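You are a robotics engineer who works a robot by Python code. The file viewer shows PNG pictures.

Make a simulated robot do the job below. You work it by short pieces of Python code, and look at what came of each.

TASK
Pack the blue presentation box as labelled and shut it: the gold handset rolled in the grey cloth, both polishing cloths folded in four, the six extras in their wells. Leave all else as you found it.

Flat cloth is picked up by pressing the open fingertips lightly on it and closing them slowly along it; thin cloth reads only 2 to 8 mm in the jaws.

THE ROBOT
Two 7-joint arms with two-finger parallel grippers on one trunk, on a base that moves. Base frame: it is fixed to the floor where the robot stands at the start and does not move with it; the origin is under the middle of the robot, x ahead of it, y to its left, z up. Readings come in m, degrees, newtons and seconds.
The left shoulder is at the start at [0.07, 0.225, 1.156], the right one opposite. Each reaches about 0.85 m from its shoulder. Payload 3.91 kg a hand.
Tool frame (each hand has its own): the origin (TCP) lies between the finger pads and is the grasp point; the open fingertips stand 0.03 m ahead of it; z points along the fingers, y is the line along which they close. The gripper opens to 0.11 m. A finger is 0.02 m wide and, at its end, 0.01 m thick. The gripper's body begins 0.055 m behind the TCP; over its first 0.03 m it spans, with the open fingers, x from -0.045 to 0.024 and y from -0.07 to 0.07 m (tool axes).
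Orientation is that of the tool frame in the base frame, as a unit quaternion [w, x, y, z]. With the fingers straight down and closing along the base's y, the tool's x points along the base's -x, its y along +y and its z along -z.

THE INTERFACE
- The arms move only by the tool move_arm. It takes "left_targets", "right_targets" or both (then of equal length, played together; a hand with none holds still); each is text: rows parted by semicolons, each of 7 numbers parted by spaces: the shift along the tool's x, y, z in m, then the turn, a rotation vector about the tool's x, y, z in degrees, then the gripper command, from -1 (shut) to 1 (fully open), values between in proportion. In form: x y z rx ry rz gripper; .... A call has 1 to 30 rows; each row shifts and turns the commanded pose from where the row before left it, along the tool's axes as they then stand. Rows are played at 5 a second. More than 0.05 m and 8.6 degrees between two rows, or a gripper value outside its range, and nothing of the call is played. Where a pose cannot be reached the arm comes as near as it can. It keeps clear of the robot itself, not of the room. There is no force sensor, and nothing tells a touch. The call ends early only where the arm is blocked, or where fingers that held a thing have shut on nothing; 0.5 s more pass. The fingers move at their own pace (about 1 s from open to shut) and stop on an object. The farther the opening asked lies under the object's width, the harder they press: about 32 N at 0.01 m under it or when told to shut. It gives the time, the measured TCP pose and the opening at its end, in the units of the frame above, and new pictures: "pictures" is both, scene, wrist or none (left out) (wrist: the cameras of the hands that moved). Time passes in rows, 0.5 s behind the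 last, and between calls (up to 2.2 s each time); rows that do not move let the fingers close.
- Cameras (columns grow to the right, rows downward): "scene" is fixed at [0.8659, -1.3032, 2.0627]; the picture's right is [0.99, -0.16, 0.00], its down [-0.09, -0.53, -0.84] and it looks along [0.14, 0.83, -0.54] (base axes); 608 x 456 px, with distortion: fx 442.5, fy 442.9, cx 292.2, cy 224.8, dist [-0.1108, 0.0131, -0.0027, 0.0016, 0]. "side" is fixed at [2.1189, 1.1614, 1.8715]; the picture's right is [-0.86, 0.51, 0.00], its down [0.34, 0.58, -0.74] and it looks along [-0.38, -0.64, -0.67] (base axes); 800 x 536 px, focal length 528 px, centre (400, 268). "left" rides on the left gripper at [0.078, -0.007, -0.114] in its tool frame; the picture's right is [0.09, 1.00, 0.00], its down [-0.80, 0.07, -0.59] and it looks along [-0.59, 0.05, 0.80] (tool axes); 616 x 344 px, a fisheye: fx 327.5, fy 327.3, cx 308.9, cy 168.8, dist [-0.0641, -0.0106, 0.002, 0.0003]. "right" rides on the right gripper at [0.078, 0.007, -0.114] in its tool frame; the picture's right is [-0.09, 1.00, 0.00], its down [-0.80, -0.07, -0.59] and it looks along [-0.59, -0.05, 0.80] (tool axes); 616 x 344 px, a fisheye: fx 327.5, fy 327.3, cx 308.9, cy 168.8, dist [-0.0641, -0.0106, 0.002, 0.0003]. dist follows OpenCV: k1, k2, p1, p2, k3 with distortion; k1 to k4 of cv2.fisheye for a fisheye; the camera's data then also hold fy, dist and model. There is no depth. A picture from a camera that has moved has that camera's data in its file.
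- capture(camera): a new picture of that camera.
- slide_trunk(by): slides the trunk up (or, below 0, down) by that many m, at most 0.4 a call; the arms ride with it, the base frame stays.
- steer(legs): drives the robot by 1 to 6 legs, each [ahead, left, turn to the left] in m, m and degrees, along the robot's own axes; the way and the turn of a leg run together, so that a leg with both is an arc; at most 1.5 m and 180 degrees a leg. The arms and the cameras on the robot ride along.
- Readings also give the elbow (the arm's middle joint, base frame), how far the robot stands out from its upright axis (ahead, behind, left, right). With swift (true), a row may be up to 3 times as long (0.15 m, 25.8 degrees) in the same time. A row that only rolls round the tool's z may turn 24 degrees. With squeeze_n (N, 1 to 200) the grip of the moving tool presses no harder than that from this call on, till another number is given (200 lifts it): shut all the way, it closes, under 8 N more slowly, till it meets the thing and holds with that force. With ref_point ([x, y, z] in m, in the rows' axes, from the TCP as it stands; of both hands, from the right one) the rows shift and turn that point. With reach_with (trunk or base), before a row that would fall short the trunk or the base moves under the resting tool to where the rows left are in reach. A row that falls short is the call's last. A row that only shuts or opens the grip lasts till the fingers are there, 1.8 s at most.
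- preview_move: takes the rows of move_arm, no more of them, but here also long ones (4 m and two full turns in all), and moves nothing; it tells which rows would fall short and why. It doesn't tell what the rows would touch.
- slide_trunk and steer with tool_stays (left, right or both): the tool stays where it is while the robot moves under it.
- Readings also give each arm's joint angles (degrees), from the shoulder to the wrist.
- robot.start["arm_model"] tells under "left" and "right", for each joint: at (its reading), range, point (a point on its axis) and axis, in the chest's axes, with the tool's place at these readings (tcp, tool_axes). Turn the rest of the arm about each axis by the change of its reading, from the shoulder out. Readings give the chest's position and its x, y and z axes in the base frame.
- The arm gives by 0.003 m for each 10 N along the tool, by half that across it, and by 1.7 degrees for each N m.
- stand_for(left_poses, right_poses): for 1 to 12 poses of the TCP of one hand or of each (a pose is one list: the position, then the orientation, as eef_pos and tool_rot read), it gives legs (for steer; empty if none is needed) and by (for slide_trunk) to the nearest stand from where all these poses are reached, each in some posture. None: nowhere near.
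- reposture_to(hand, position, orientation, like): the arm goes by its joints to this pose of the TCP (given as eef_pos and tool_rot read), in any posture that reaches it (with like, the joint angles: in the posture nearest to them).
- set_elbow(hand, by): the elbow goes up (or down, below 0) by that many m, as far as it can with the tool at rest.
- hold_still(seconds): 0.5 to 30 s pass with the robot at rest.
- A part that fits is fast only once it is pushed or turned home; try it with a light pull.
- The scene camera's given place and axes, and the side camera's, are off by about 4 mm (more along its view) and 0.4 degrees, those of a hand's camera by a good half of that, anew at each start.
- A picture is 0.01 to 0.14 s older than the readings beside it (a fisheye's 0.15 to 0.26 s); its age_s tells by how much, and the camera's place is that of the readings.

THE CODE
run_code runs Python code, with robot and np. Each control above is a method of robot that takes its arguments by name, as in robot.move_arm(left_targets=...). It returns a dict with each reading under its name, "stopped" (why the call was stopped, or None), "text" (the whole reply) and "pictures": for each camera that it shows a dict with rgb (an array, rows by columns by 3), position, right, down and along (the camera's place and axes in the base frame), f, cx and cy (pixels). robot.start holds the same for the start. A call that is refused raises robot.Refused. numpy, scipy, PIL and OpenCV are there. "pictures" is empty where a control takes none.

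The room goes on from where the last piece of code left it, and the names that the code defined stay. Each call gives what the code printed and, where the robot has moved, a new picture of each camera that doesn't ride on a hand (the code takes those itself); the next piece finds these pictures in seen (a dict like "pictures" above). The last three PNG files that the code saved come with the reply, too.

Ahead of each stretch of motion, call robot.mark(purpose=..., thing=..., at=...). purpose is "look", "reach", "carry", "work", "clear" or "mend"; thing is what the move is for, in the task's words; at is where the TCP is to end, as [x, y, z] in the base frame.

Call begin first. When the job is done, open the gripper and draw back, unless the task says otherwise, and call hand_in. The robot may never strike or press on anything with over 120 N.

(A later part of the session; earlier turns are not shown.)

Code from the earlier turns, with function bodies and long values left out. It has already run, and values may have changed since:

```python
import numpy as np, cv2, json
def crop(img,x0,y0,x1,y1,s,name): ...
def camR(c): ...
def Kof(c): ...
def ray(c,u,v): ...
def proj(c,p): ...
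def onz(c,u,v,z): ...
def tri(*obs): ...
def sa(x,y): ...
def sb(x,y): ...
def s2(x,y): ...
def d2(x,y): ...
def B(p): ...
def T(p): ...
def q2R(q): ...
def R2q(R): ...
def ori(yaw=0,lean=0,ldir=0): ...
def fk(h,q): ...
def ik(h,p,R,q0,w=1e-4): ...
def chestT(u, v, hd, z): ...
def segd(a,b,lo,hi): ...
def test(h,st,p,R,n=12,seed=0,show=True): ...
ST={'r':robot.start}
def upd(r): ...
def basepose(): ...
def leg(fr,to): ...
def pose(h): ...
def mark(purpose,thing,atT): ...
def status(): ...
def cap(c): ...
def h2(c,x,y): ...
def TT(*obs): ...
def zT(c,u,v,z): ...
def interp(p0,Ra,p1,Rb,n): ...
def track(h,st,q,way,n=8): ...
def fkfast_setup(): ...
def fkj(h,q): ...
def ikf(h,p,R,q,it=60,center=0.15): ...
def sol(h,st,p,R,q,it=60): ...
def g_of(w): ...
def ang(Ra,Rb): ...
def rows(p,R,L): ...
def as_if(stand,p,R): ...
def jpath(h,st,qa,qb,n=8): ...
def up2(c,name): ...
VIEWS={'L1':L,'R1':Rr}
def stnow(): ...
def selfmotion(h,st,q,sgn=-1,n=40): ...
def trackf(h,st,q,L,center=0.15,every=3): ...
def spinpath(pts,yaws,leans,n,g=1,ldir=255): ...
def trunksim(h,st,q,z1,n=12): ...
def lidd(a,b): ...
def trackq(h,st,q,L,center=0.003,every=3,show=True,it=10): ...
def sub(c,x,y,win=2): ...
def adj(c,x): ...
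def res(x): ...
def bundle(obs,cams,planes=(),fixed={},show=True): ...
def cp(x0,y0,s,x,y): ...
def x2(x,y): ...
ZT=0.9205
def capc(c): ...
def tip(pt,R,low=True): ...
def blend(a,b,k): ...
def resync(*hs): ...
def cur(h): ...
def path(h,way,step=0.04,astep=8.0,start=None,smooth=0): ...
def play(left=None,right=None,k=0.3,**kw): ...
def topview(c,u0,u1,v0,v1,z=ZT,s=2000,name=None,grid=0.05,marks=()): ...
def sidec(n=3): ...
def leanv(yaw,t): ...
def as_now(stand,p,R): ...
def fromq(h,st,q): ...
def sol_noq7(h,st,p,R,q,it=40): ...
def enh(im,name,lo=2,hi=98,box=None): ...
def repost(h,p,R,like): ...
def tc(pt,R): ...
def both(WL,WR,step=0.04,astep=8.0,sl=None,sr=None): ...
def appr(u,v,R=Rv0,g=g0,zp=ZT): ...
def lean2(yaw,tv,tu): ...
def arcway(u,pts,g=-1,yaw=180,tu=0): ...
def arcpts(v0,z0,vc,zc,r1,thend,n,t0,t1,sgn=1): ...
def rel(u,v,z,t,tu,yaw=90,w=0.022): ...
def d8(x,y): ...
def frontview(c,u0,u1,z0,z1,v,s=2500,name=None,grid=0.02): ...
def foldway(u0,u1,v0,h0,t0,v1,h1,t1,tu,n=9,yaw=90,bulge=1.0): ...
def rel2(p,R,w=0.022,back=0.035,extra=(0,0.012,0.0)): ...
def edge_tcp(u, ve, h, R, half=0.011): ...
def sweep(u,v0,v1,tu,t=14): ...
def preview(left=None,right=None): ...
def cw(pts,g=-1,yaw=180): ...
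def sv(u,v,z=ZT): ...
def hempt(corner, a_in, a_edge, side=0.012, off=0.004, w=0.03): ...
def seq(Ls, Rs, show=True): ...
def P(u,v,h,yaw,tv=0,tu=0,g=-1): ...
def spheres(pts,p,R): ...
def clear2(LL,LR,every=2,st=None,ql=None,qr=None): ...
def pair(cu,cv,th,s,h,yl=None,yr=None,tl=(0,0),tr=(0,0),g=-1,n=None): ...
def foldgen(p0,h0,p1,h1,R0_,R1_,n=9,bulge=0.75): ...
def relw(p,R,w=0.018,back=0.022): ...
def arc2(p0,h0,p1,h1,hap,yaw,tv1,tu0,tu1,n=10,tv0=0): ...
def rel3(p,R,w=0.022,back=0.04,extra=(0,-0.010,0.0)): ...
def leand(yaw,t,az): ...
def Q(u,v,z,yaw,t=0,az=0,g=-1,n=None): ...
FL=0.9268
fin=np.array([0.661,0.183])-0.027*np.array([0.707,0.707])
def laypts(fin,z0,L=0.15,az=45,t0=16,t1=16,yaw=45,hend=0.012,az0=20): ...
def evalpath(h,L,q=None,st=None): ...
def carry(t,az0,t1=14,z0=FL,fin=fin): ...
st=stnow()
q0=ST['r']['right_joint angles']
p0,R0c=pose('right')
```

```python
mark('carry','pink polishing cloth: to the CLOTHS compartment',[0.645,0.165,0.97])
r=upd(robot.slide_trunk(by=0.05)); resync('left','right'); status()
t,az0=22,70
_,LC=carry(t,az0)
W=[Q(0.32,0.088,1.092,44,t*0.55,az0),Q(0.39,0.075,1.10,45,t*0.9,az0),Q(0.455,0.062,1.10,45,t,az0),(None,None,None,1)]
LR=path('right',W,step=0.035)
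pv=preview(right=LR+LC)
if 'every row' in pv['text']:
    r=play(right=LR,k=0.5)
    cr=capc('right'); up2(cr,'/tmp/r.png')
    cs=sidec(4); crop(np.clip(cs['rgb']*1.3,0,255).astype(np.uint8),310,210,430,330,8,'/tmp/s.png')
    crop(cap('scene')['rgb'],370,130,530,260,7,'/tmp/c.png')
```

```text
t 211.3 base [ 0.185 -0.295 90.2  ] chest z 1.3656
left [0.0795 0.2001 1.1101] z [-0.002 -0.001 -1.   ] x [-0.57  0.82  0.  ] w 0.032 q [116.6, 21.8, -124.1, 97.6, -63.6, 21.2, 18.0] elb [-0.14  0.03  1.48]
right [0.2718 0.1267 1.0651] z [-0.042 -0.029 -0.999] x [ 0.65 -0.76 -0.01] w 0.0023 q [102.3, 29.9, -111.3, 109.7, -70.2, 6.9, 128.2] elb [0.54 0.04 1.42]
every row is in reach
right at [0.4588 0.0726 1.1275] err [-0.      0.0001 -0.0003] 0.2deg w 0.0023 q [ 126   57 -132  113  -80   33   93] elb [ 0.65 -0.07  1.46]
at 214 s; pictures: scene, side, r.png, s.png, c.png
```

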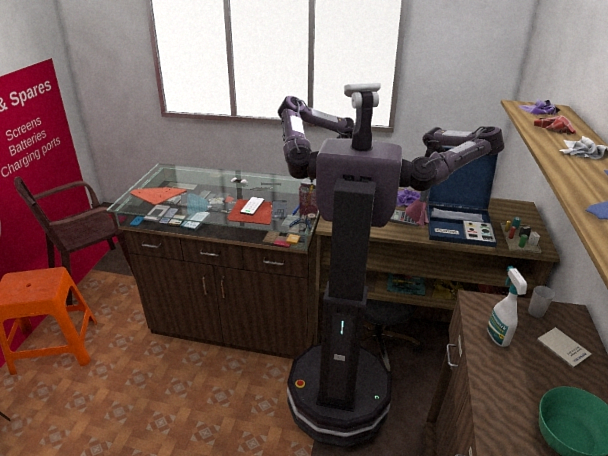

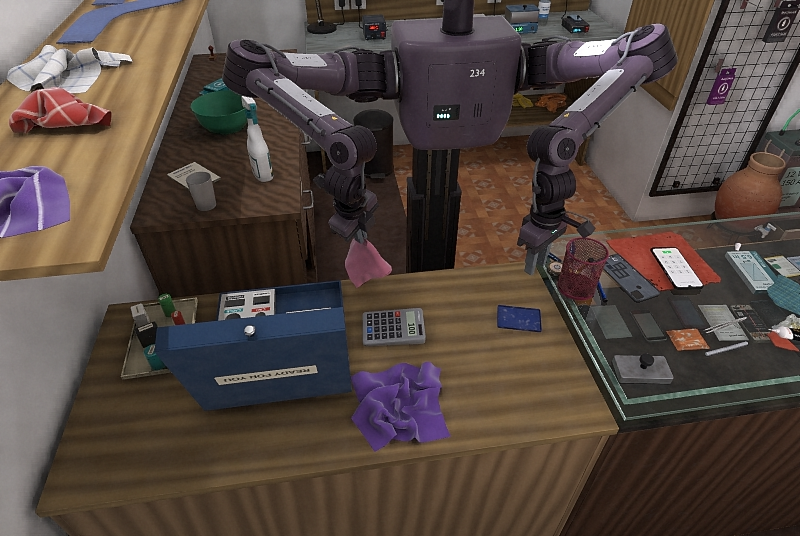

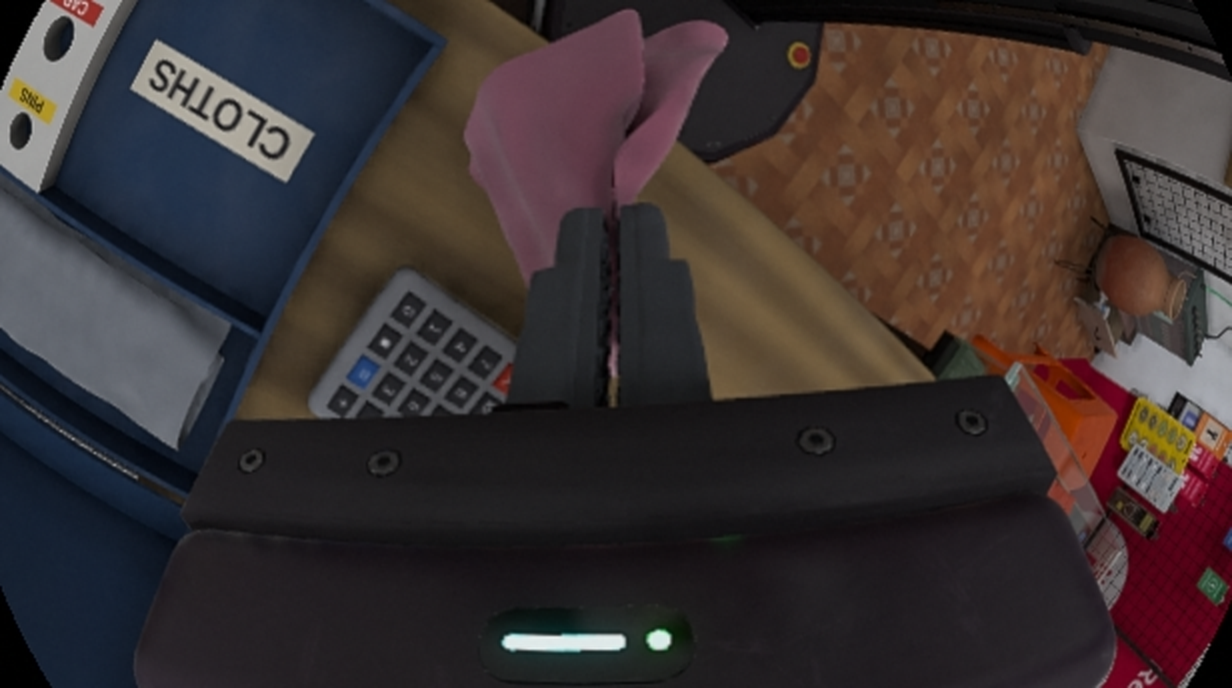

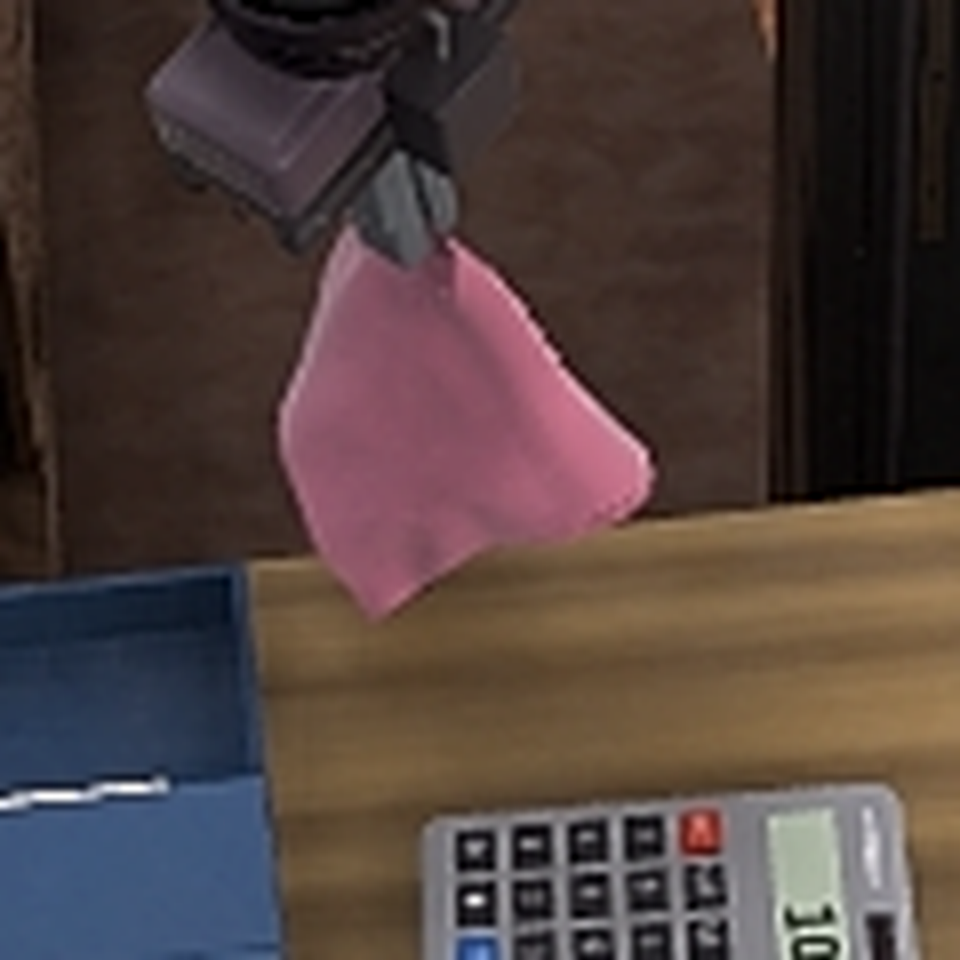

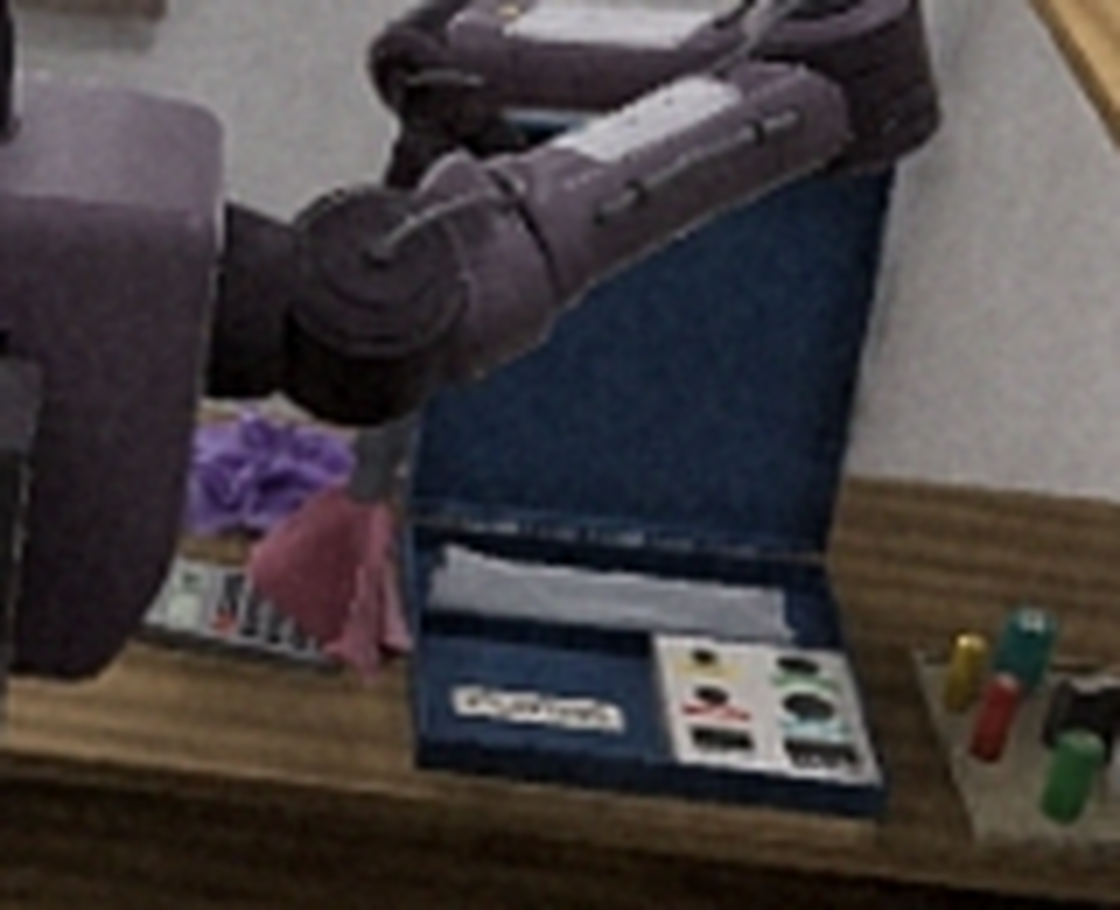

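```python
print('tail',TT(h2(cr,465,137),(cs,*cp(310,210,8,377,622))))
print('side1',TT(h2(cr,630,11),(cs,*cp(310,210,8,280,420))))
p,R=pose('right'); print('tip',p+R@[0,0,0.03])
print('wall corner',zT(*h2(cr,444,42),0.948), zT(*h2(cr,268,334),0.948),zT(*h2(cr,40,192),0.947))
_=trackq('right',stnow(),ST['r']['right_joint angles'],LC,center=0.04,it=14,every=1)
```

```text
tail (array([0.477 , 0.0688, 0.9493]), [0.0011, 0.0011])
side1 (array([ 0.4803, -0.0108,  0.9779]), [0.0215, 0.0215])
tip [0.455  0.0622 1.0997]
wall corner [0.5129 0.0382 0.948 ] [0.5112 0.2014 0.948 ] [0.6743 0.204  0.947 ]
0 [0.48 0.07 1.12] 0.000 [ 125.   59. -134.  110.  -82.   32.   88.] [ 0.66 -0.08  1.45] shelf 0.13 lid 0.27
1 [0.51 0.06 1.12] 0.001 [ 127.   62. -136.  109.  -84.   31.   83.] [ 0.67 -0.09  1.45] shelf 0.12 lid 0.28
2 [0.54 0.07 1.1 ] 0.001 [ 126.   63. -139.  104.  -84.   29.   77.] [ 0.67 -0.1   1.44] shelf 0.12 lid 0.27
3 [0.55 0.08 1.09] 0.000 [ 122.   62. -138.   99.  -83.   28.   73.] [ 0.67 -0.09  1.43] shelf 0.12 lid 0.25
4 [0.57 0.1  1.08] 0.000 [ 118.   61. -137.   94.  -82.   28.   70.] [ 0.67 -0.08  1.43] shelf 0.12 lid 0.24
5 [0.59 0.11 1.06] 0.000 [ 114.   61. -136.   88.  -79.   27.   66.] [ 0.67 -0.08  1.42] shelf 0.12 lid 0.22
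6 [0.61 0.13 1.03] 0.000 [ 108.   60. -134.   81.  -76.   26.   62.] [ 0.66 -0.07  1.4 ] shelf 0.13 lid 0.21
7 [0.62 0.15 1.01] 0.000 [ 103.   59. -132.   75.  -71.   26.   59.] [ 0.66 -0.06  1.39] shelf 0.13 lid 0.19
8 [0.64 0.16 0.98] 0.000 [  97.   57. -129.   69.  -68.   27.   56.] [ 0.65 -0.05  1.37] shelf 0.14 lid 0.18
9 [0.65 0.17 0.97] 0.000 [  92.   55. -127.   63.  -67.   28.   54.] [ 0.65 -0.04  1.36] shelf 0.15 lid 0.16
at 214 s; pictures: none, as the robot has not moved
```

```python
def laypath(z0,fin,t=22,az0=70,t1=16,hend=0.012):
    d=np.array([0.7071,0.7071]); a=np.array([np.cos(np.radians(az0)),np.sin(np.radians(az0))])*t; b=d*t1
    W=[Q(0.488,0.054,z0+0.160,45,t,az0,-1,1),Q(0.518,0.054,z0+0.143,45,t,az0,-1,1)]
    for s,h,f in [(0.010,0.128,0.05),(0.037,0.112,0.15),(0.064,0.094,0.35),(0.092,0.073,0.55),(0.117,0.05,0.8),(0.137,0.028,0.95),(0.15,hend,1)]:
        p=fin+d*(s-0.15); c=a+(b-a)*f; W.append(Q(*p,z0+h,45,np.linalg.norm(c),np.degrees(np.arctan2(c[1],c[0])),-1,1))
    return W
fin=np.array([0.641,0.163])
W=laypath(FL,fin); RF=W[-1][1]
LC=path('right',W+[(None,None,None,1)])
print(evalpath('right',LC)); pv=preview(right=LC)
if 'every row' in pv['text']:
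    r=play(right=LC,k=0.3)
    cr=capc('right'); up2(cr,'/tmp/r.png')
    cs=sidec(4); crop(np.clip(cs['rgb']*1.3,0,255).astype(np.uint8),230,220,370,330,7,'/tmp/s.png')
    crop(cap('scene')['rgb'],400,170,520,260,9,'/tmp/c.png')
```

```text
(np.float64(3.4219371797089426e-16), array([  90.,   54., -136.,   59.,  -83.,   26.,   51.]), array([ 125.,   63., -126.,  110.,  -68.,   31.,   86.]), np.float64(0.11496898145951995), array([  90.3608,   53.7468, -125.7326,   59.2382,  -69.2563,   30.3136,
         51.2441]))
every row is in reach
right at [0.6471 0.1695 0.9683] err [0.0003 0.0006 0.0007] 0.2deg w 0.0023 q [  93   55 -129   63  -68   30   53] elb [ 0.65 -0.04  1.36]
at 218 s; pictures: scene, side, r.png, s.png, c.png
```

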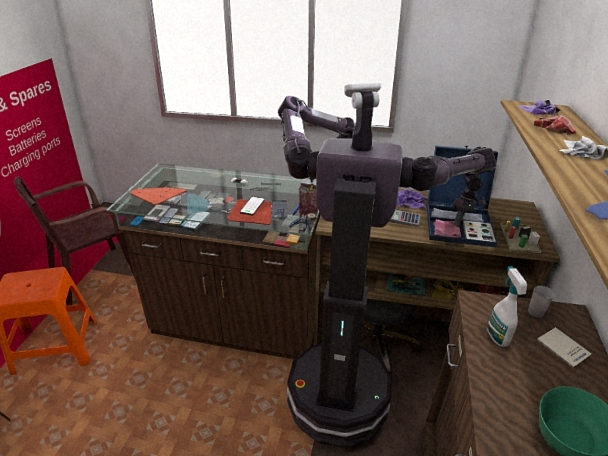

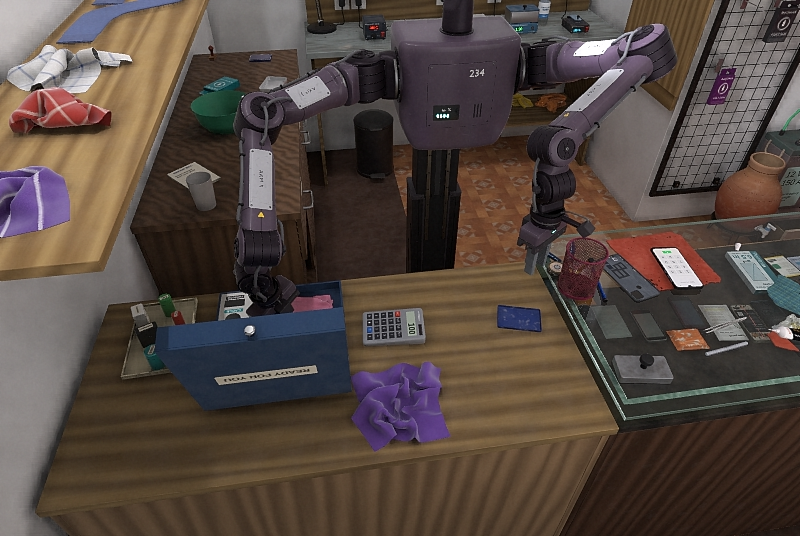

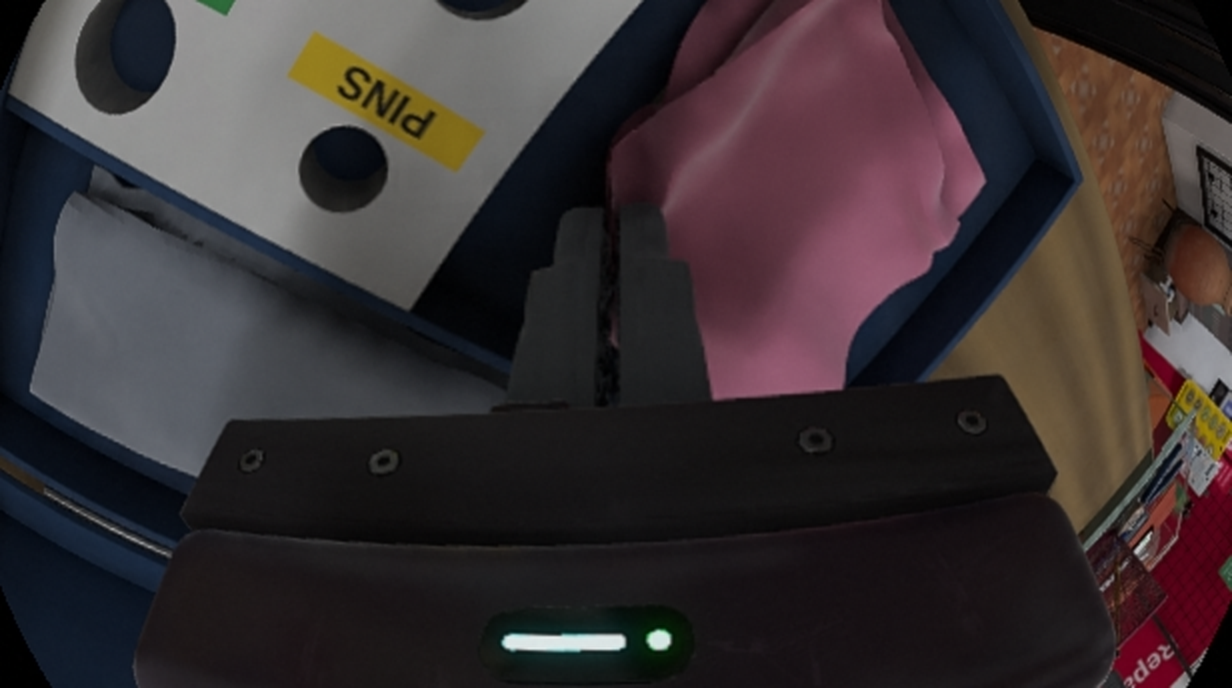

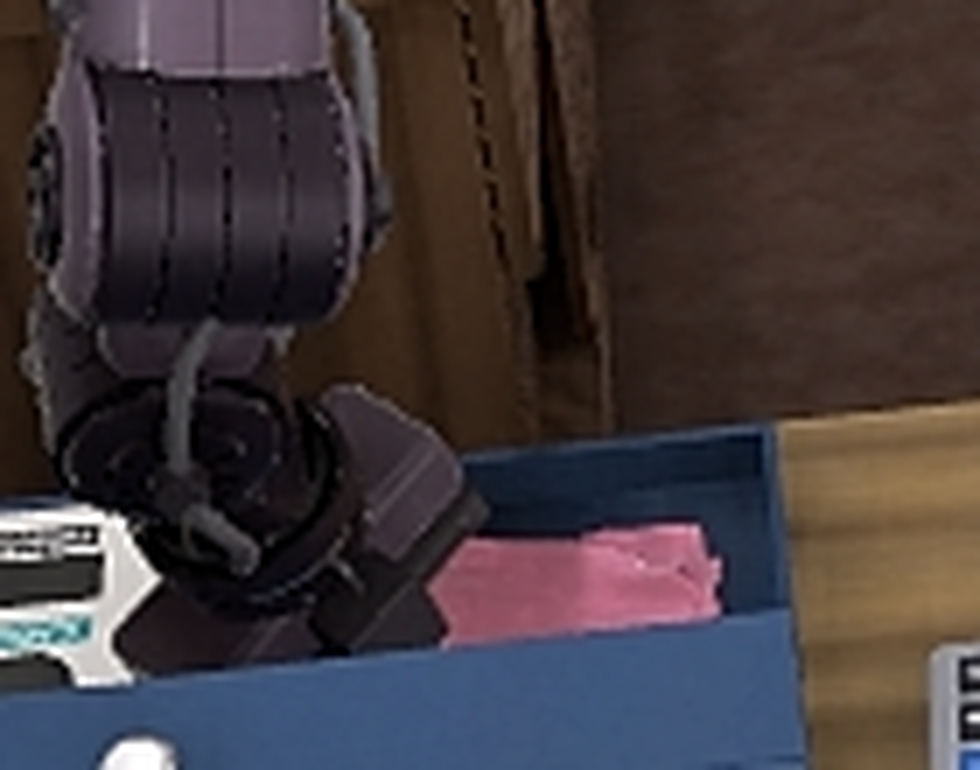

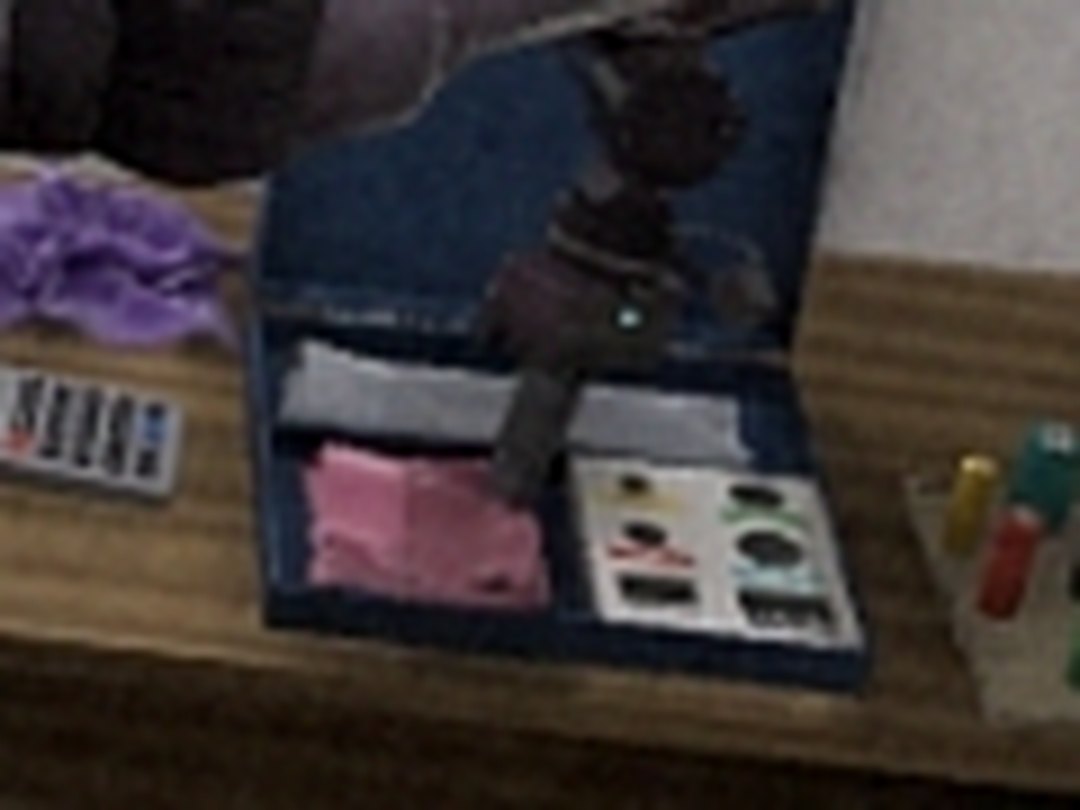

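```python
VIEWS['wells_pins']=cr
p=np.array([*fin,FL+0.012]); d3=np.array([0.7071,0.7071,0])
Rv=leand(55,6,45)
W=[(tc(p+d3*0.003,RF),RF,g_of(0.026),2),(tc(p+d3*0.014+[0,0,0.035],RF),RF,g_of(0.031),2),(tc([0.625,0.16,1.04],Rv),Rv,g_of(0.031),3),(None,None,None,1)]
LR=path('right',W); print(evalpath('right',LR)); pv=preview(right=LR)
if 'every row' in pv['text']:
    mark('clear','pink polishing cloth: let go in the box',LR[-1][0])
    r=play(right=LR,k=0.5)
    cr=capc('right'); up2(cr,'/tmp/r.png'); VIEWS['box_after_pink']=cr
    topview(cr,0.49,0.71,0.02,0.24,FL+0.005,4000,'/tmp/t.png',grid=0.02)
    crop(cap('scene')['rgb'],400,170,520,260,9,'/tmp/c.png')
```

```text
(np.float64(3.284083995358298e-16), array([  90.,   53., -127.,   56.,  -80.,   13.,   47.]), array([ 106.,   67., -118.,   84.,  -69.,   31.,   52.]), np.float64(0.11163476591114202), array([ 105.661 ,   67.4766, -117.9503,   83.7703,  -80.4501,   12.5806,
         50.3178]))
every row is in reach
right at [0.6279 0.1626 1.0701] err [0.0007 0.0004 0.0003] 0.3deg w 0.0308 q [ 112   68 -126   87  -78   14   52] elb [ 0.68 -0.1   1.4 ]
at 220 s; pictures: scene, side, r.png, t.png, c.png
```

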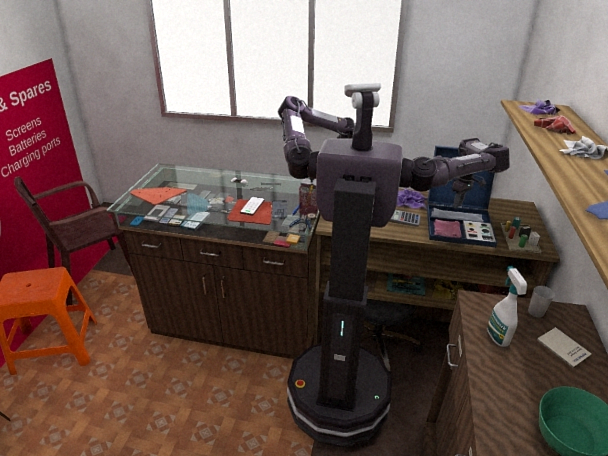

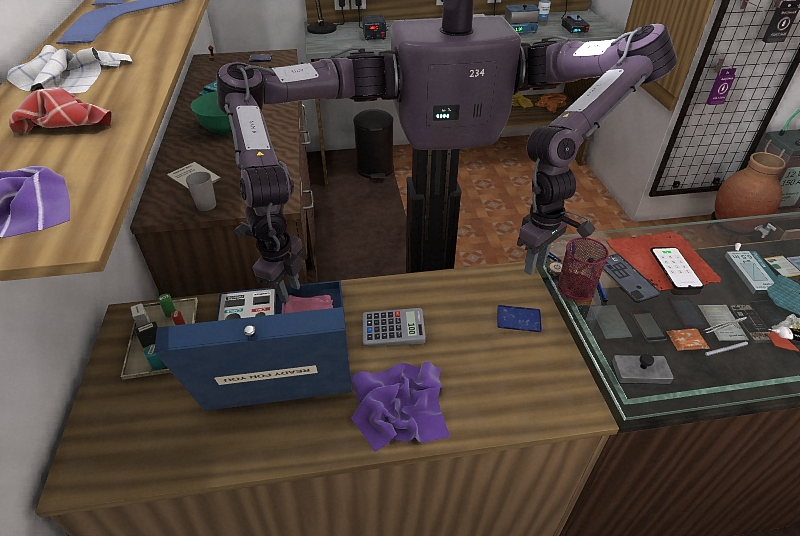

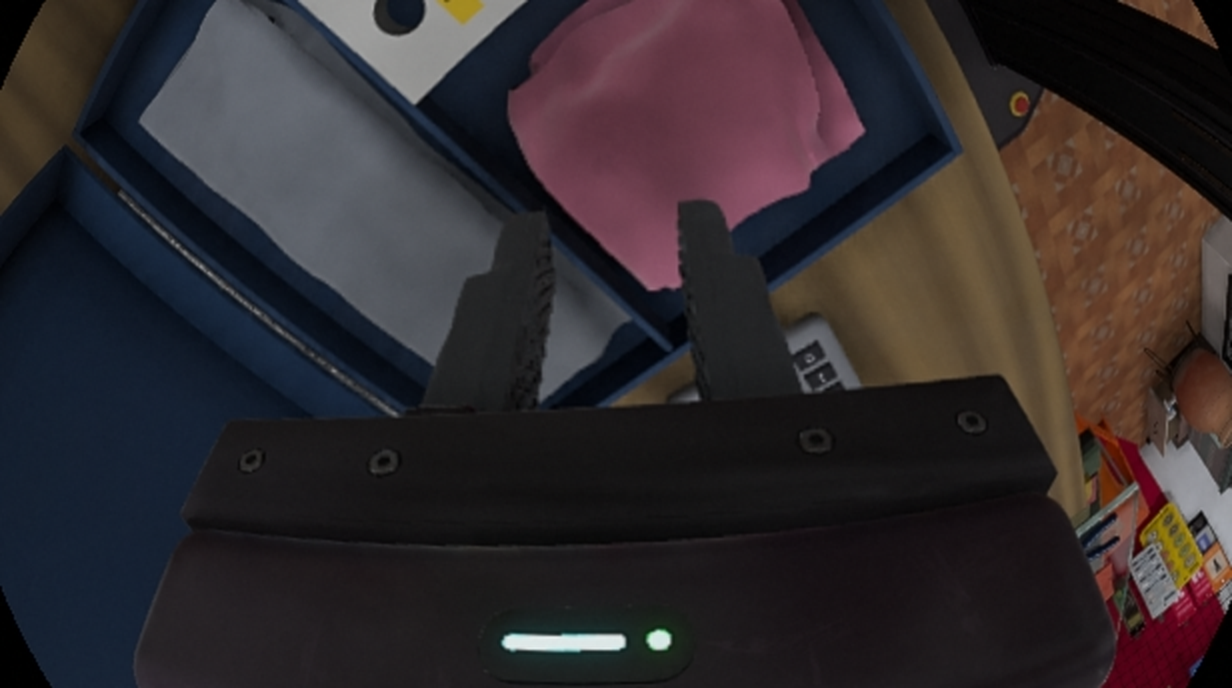

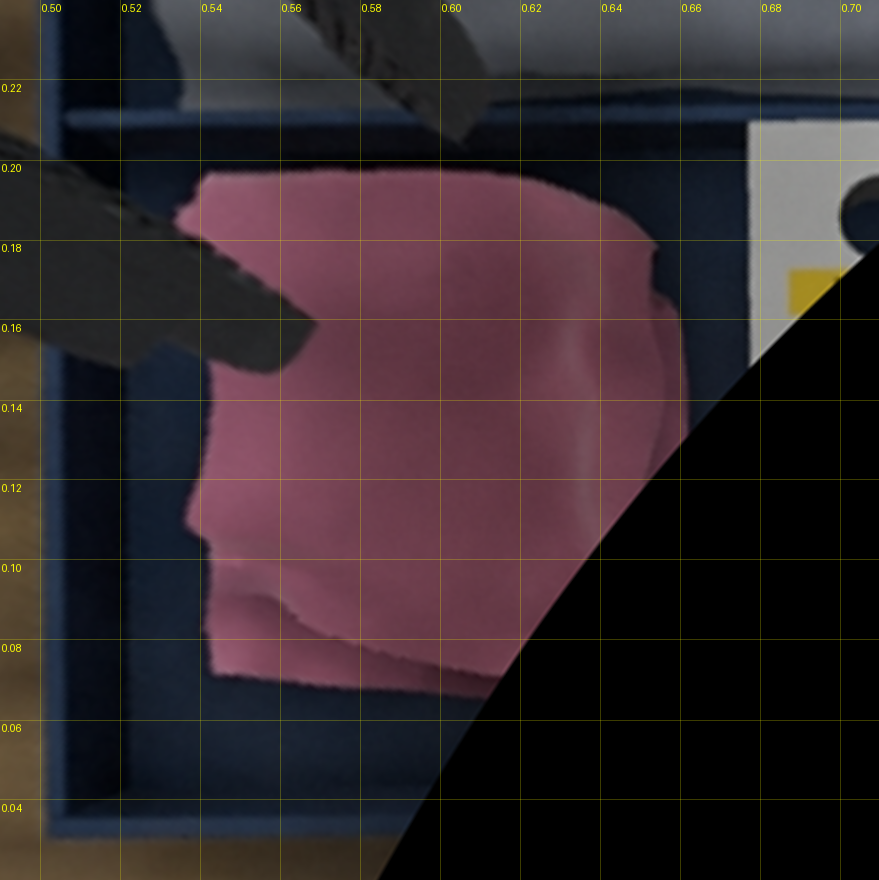

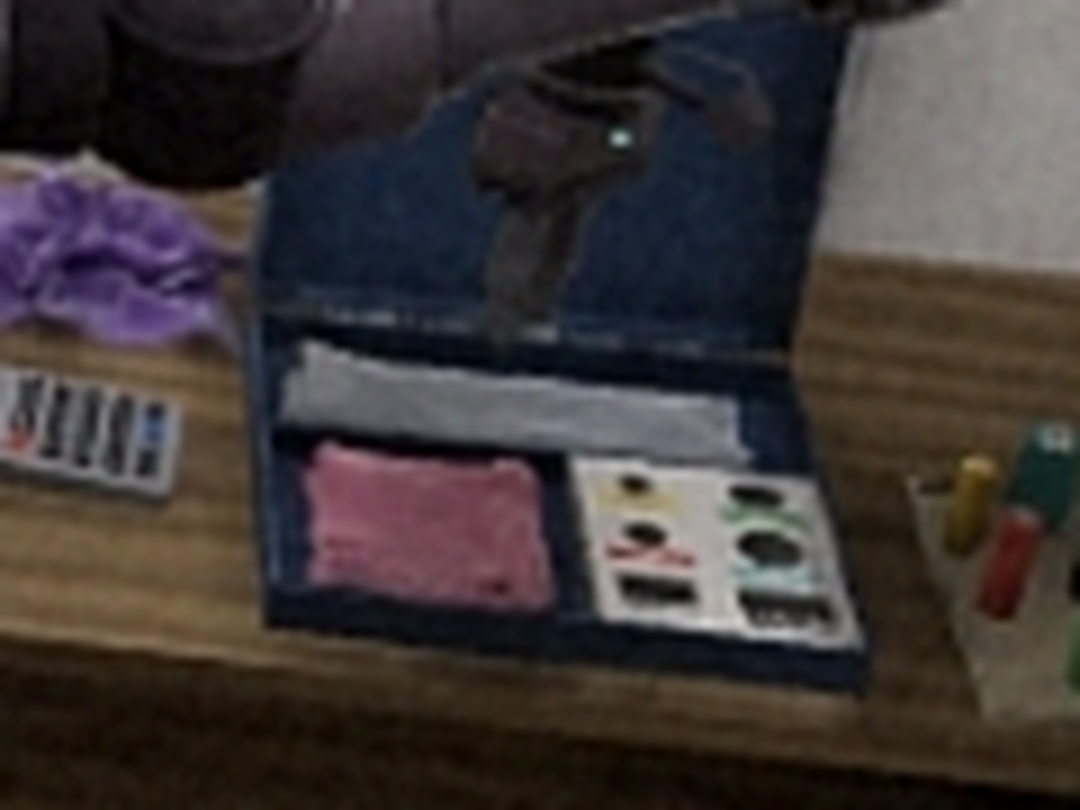

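```python
crs=[capc('right') for _ in range(8)]; im=np.mean([c['rgb'] for c in crs],0)
crop(np.clip((im-15)*2.0,0,255).astype(np.uint8),350,0,450,120,9,'/tmp/r.png')
im=VIEWS['wells_pins']['rgb'].astype(float)
crop(np.clip((im-15)*2.0,0,255).astype(np.uint8),410,20,510,160,8,'/tmp/r2.png')
cs=sidec(8); crop(np.clip((cs['rgb'].astype(float)-30)*1.6,0,255).astype(np.uint8),275,280,345,318,15,'/tmp/s.png')
```

```text
at 220 s; pictures: r.png, r2.png, s.png
```

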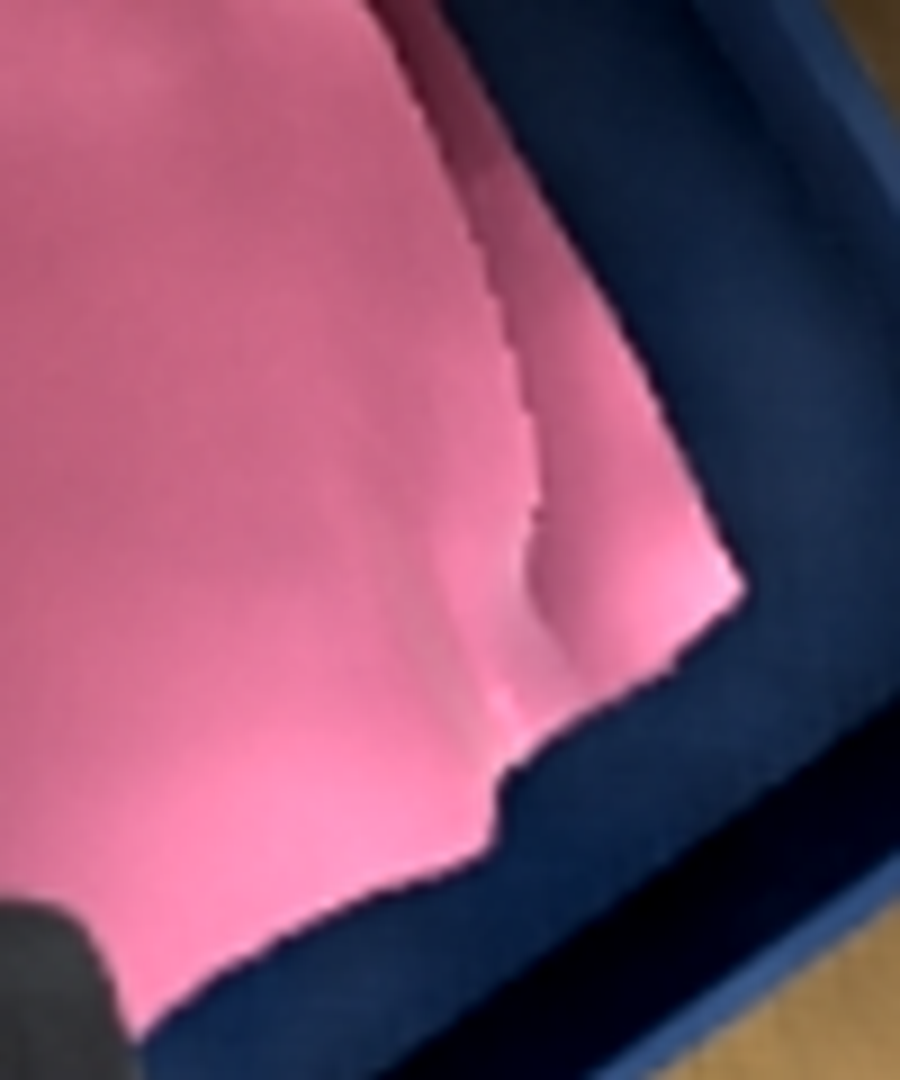

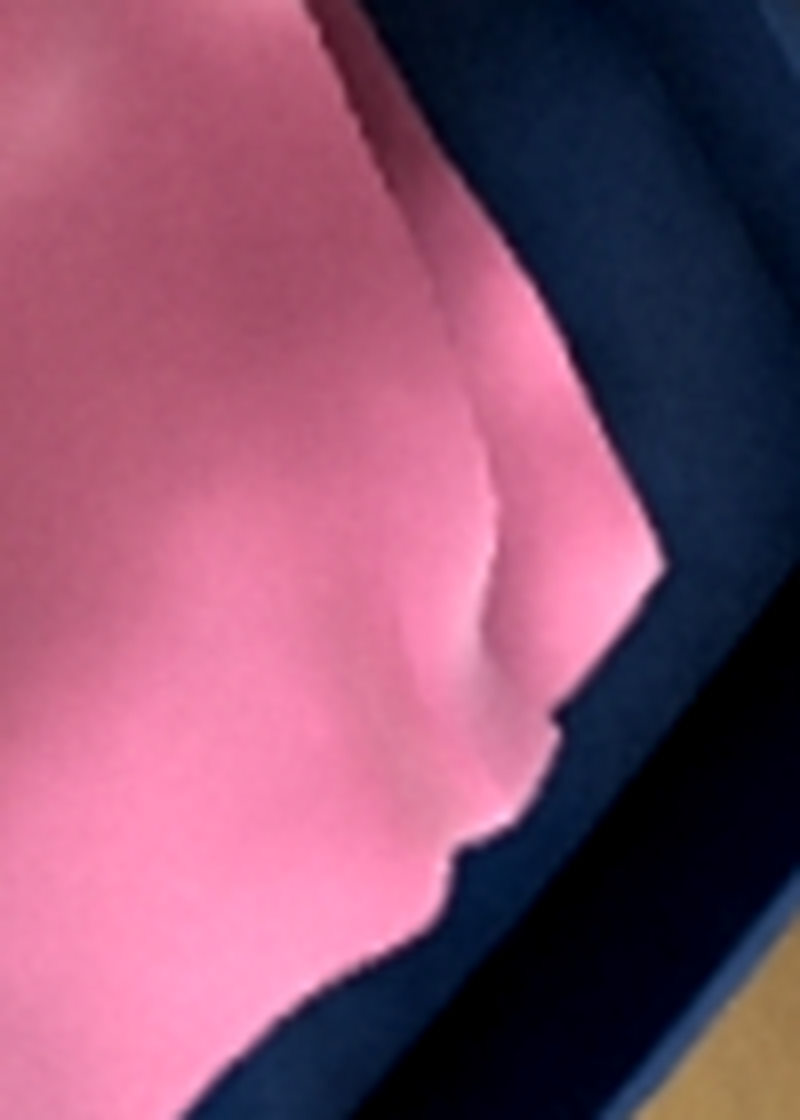

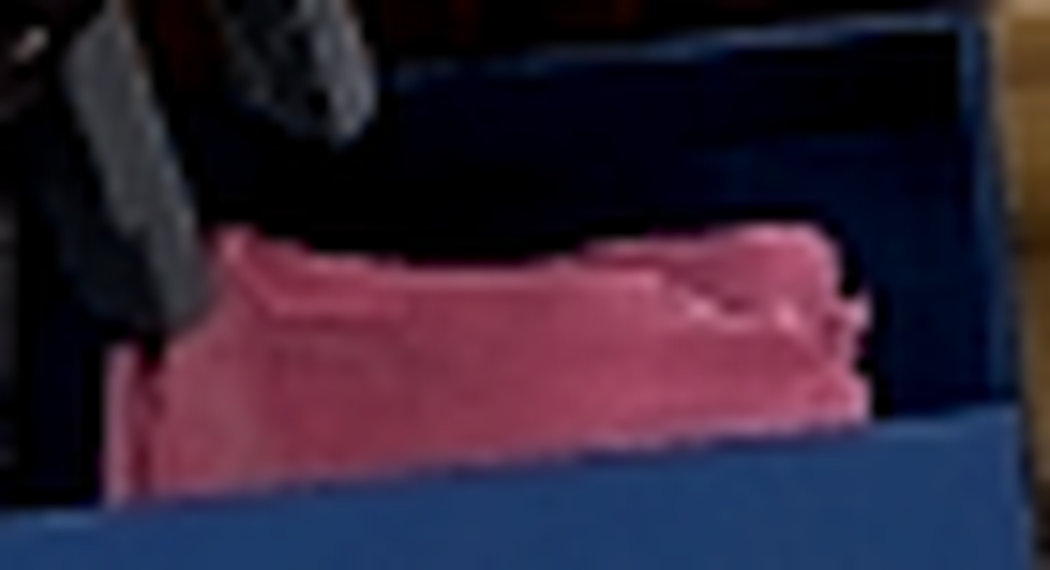

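```python
cs=sidec(8); topview(cs,0.28,0.54,0.27,0.53,ZT+0.001,4000,'/tmp/s.png',grid=0.02)
st=stnow(); q0=ST['r']['left_joint angles']
for dz in (0,-0.065):
    for t in (6,9,12,15,18):
        L=path('left',[Q(0.33,0.333,ZT+0.04,162,t,250,0),Q(0.33,0.333,ZT+0.001,162,t,250,0)],start=(pose('left')[0]+[0,0,dz],pose('left')[1],0))
        e,lo,hi,sh,qe=evalpath('left',L,q0,(*st[:3],st[3]+dz)); print(dz,t,'%.4f'%e,qe.round())
print(robot.start['arm_model']['left']['joints'] if 'joints' in robot.start['arm_model']['left'] else robot.start['arm_model']['left'].keys())
```

```text
0 6 0.1569 [  82.  -21. -147.   19.   -3.   55.   11.]
0 9 0.1557 [  80.  -23. -147.   16.   -5.   53.   10.]
0 12 0.1498 [  76.  -23. -147.    9.  -10.   53.    6.]
0 15 0.1057 [  76.  -23. -147.   13.  -26.   44.  -10.]
0 18 0.1072 [  76.  -23. -147.   17.  -41.   29.  -29.]
-0.065 6 0.1495 [  83.  -23. -147.    9.   -6.   66.    9.]
-0.065 9 0.1107 [  85.  -23. -147.   15.  -22.   58.   -6.]
-0.065 12 0.0977 [  86.  -23. -147.   19.  -39.   46.  -22.]
-0.065 15 0.0978 [  88.  -23. -146.   26.  -45.   35.  -28.]
-0.065 18 0.0654 [  87.  -23. -134.   26.  -51.   23.  -37.]
dict_keys(['at', 'range', 'point', 'axis', 'slides', 'tcp', 'tool_axes'])
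at 220 s; pictures: s.png
```

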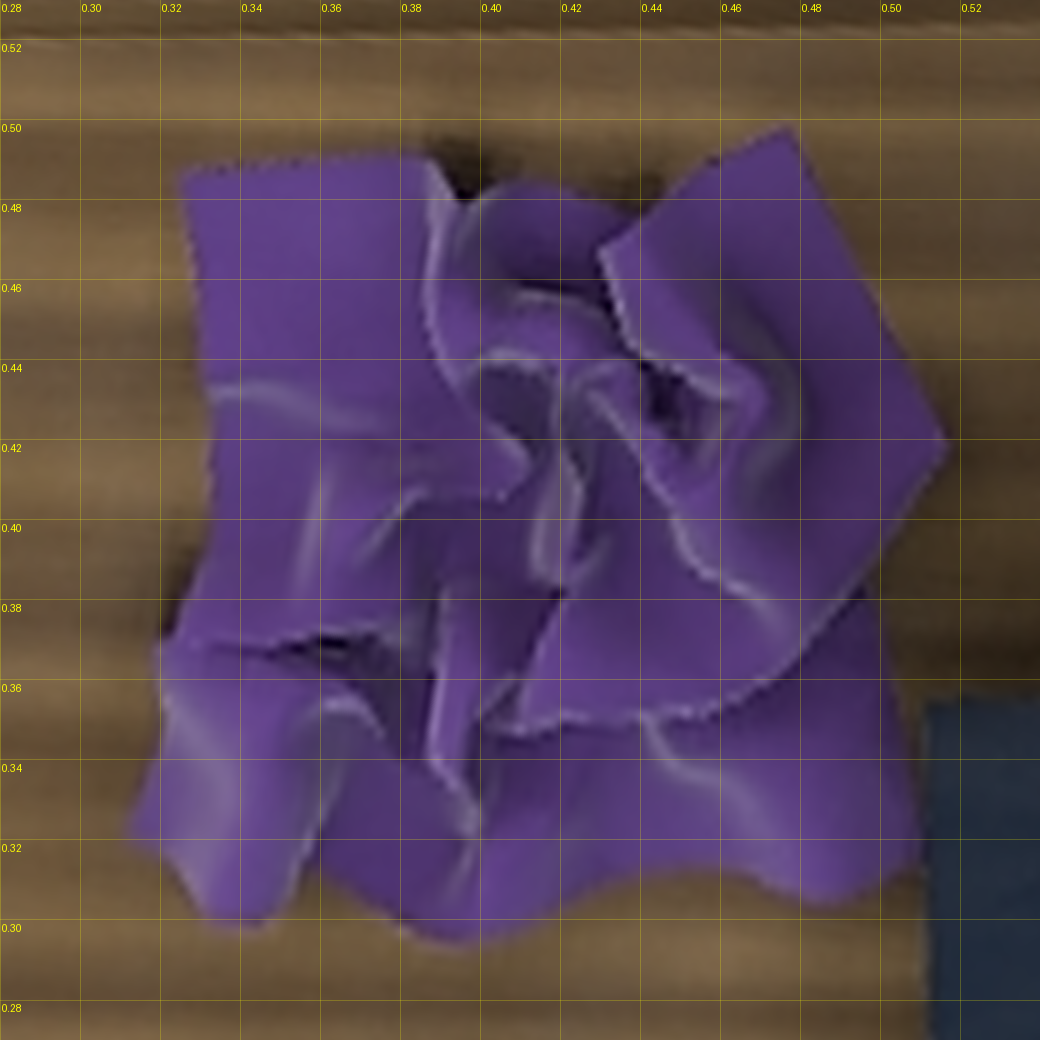

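```python
g31=g_of(0.031)
Rs=[Q(0.45,0.245,1.04,75,0,0,-1),Q(0.328,0.331,ZT+0.04,90,4,-70,-1),Q(0.3245,0.3325,ZT+0.0006,90,4,-70,-1,3),(None,None,None,1)]
Rd=[Q(0.30,0.324,ZT+0.0008,90,6,-65,-1,2),Q(0.23,0.308,ZT+0.0014,90,9,-55,-1,3),Q(0.14,0.298,ZT+0.002,90,12,-50,-1,4),(None,None,None,1)]
Ls=[Q(-0.015,0.25,1.085,90,3,180,g31)]
LL=path('left',Ls); LR=path('right',Rs); LD=path('right',Rd,start=LR[-1])
print(len(LL),len(LR),len(LD))
clear2(LL,LR+LD,every=3); print(evalpath('right',LR+LD)); pv=preview(LL,LR+LD)
```

```text
16 14 10
0 [0.07 0.2  1.11] [0.59 0.18 1.07] gap 0.373 (30, 31) e 0.000 0.000 q5 -63 -76 shelf 0.12
3 [0.06 0.21 1.11] [0.49 0.23 1.07] gap 0.291 (30, 31) e 0.000 0.000 q5 -62 -73 shelf 0.17
6 [0.04 0.22 1.11] [0.4  0.28 1.04] gap 0.240 (32, 31) e 0.000 0.000 q5 -62 -68 shelf 0.24
9 [0.02 0.23 1.11] [0.33 0.33 0.99] gap 0.176 (34, 1) e 0.000 0.000 q5 -63 -63 shelf 0.34
12 [0.   0.24 1.11] [0.33 0.33 0.95] gap 0.176 (34, 1) e 0.000 0.000 q5 -63 -62 shelf 0.36
15 [-0.02  0.25  1.11] [0.3  0.32 0.95] gap 0.178 (34, 1) e 0.000 0.000 q5 -63 -62 shelf 0.35
18 [-0.02  0.25  1.11] [0.23 0.3  0.95] gap 0.125 (34, 1) e 0.000 0.000 q5 -66 -61 shelf 0.37
21 [-0.02  0.25  1.11] [0.17 0.3  0.95] gap 0.070 (34, 1) e 0.000 0.000 q5 -67 -61 shelf 0.41
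23 [-0.02  0.25  1.11] [0.14 0.29 0.95] gap 0.052 (34, 1) e 0.000 0.000 q5 -68 -61 shelf 0.43
min gap 0.051
(np.float64(5.125396027766235e-16), array([  77.,   -2., -123.,   43.,  -76.,   -3.,   38.]), array([ 109.,   62., -102.,   87.,  -61.,   15.,   57.]), np.float64(0.1207216160254763), array([  77.0489,   -2.3997, -102.0537,   45.5938,  -61.1006,   -3.1798,
         48.9   ]))
every row is in reach
at 220 s; pictures: scene, side
```

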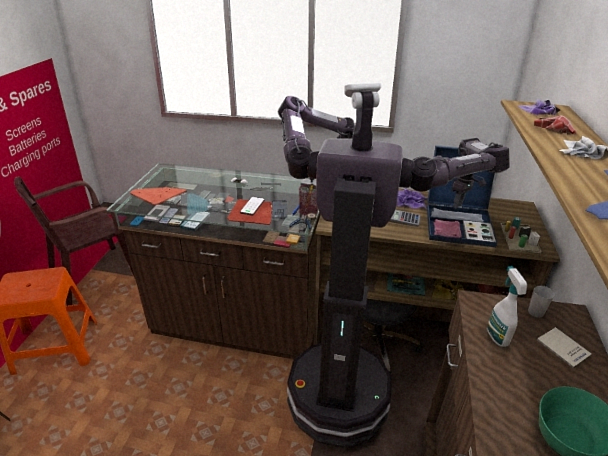

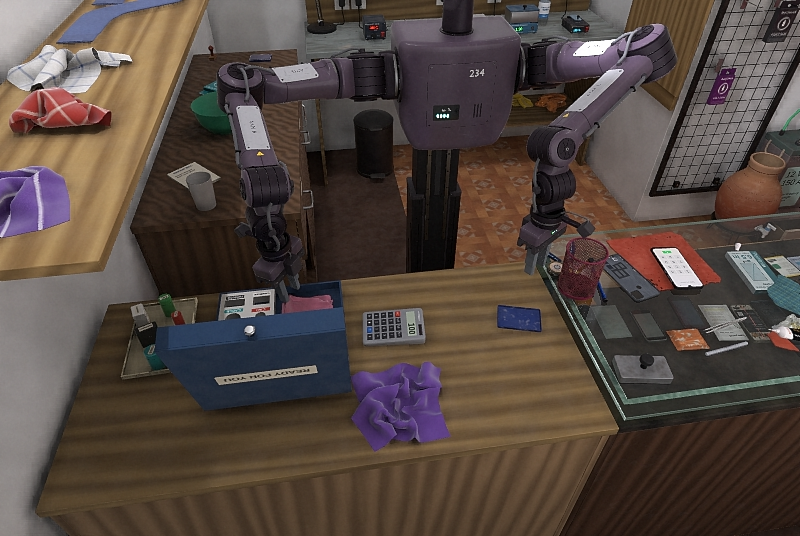

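```python
Rs[0]=Q(0.45,0.245,1.04,75,0,0,-0.7); Rs[1]=Q(0.328,0.331,ZT+0.04,90,4,-70,-1,5)
LR=path('right',Rs,step=0.035)
mark('reach','purple polishing cloth: its near-left corner',LR[-1][0])
r=play(LL,LR,k=0)
cr=capc('right'); up2(cr,'/tmp/r.png')
cs=sidec(4); crop(np.clip(cs['rgb']*1.3,0,255).astype(np.uint8),345,330,475,460,7,'/tmp/s.png')
```

```text
left at [-0.0178  0.2501  1.1153] err [-0.0013  0.0001  0.0003] 0.3deg w 0.032 q [ 116   33 -127   88  -65   24 -126] elb [-0.19  0.01  1.47]
right at [0.3225 0.3314 0.9526] err [-0.0028  0.0008  0.0016] 0.2deg w 0.0 q [  87   10 -124   50  -57   17   46] elb [0.45 0.07 1.34]
at 224 s; pictures: scene, side, r.png, s.png
```

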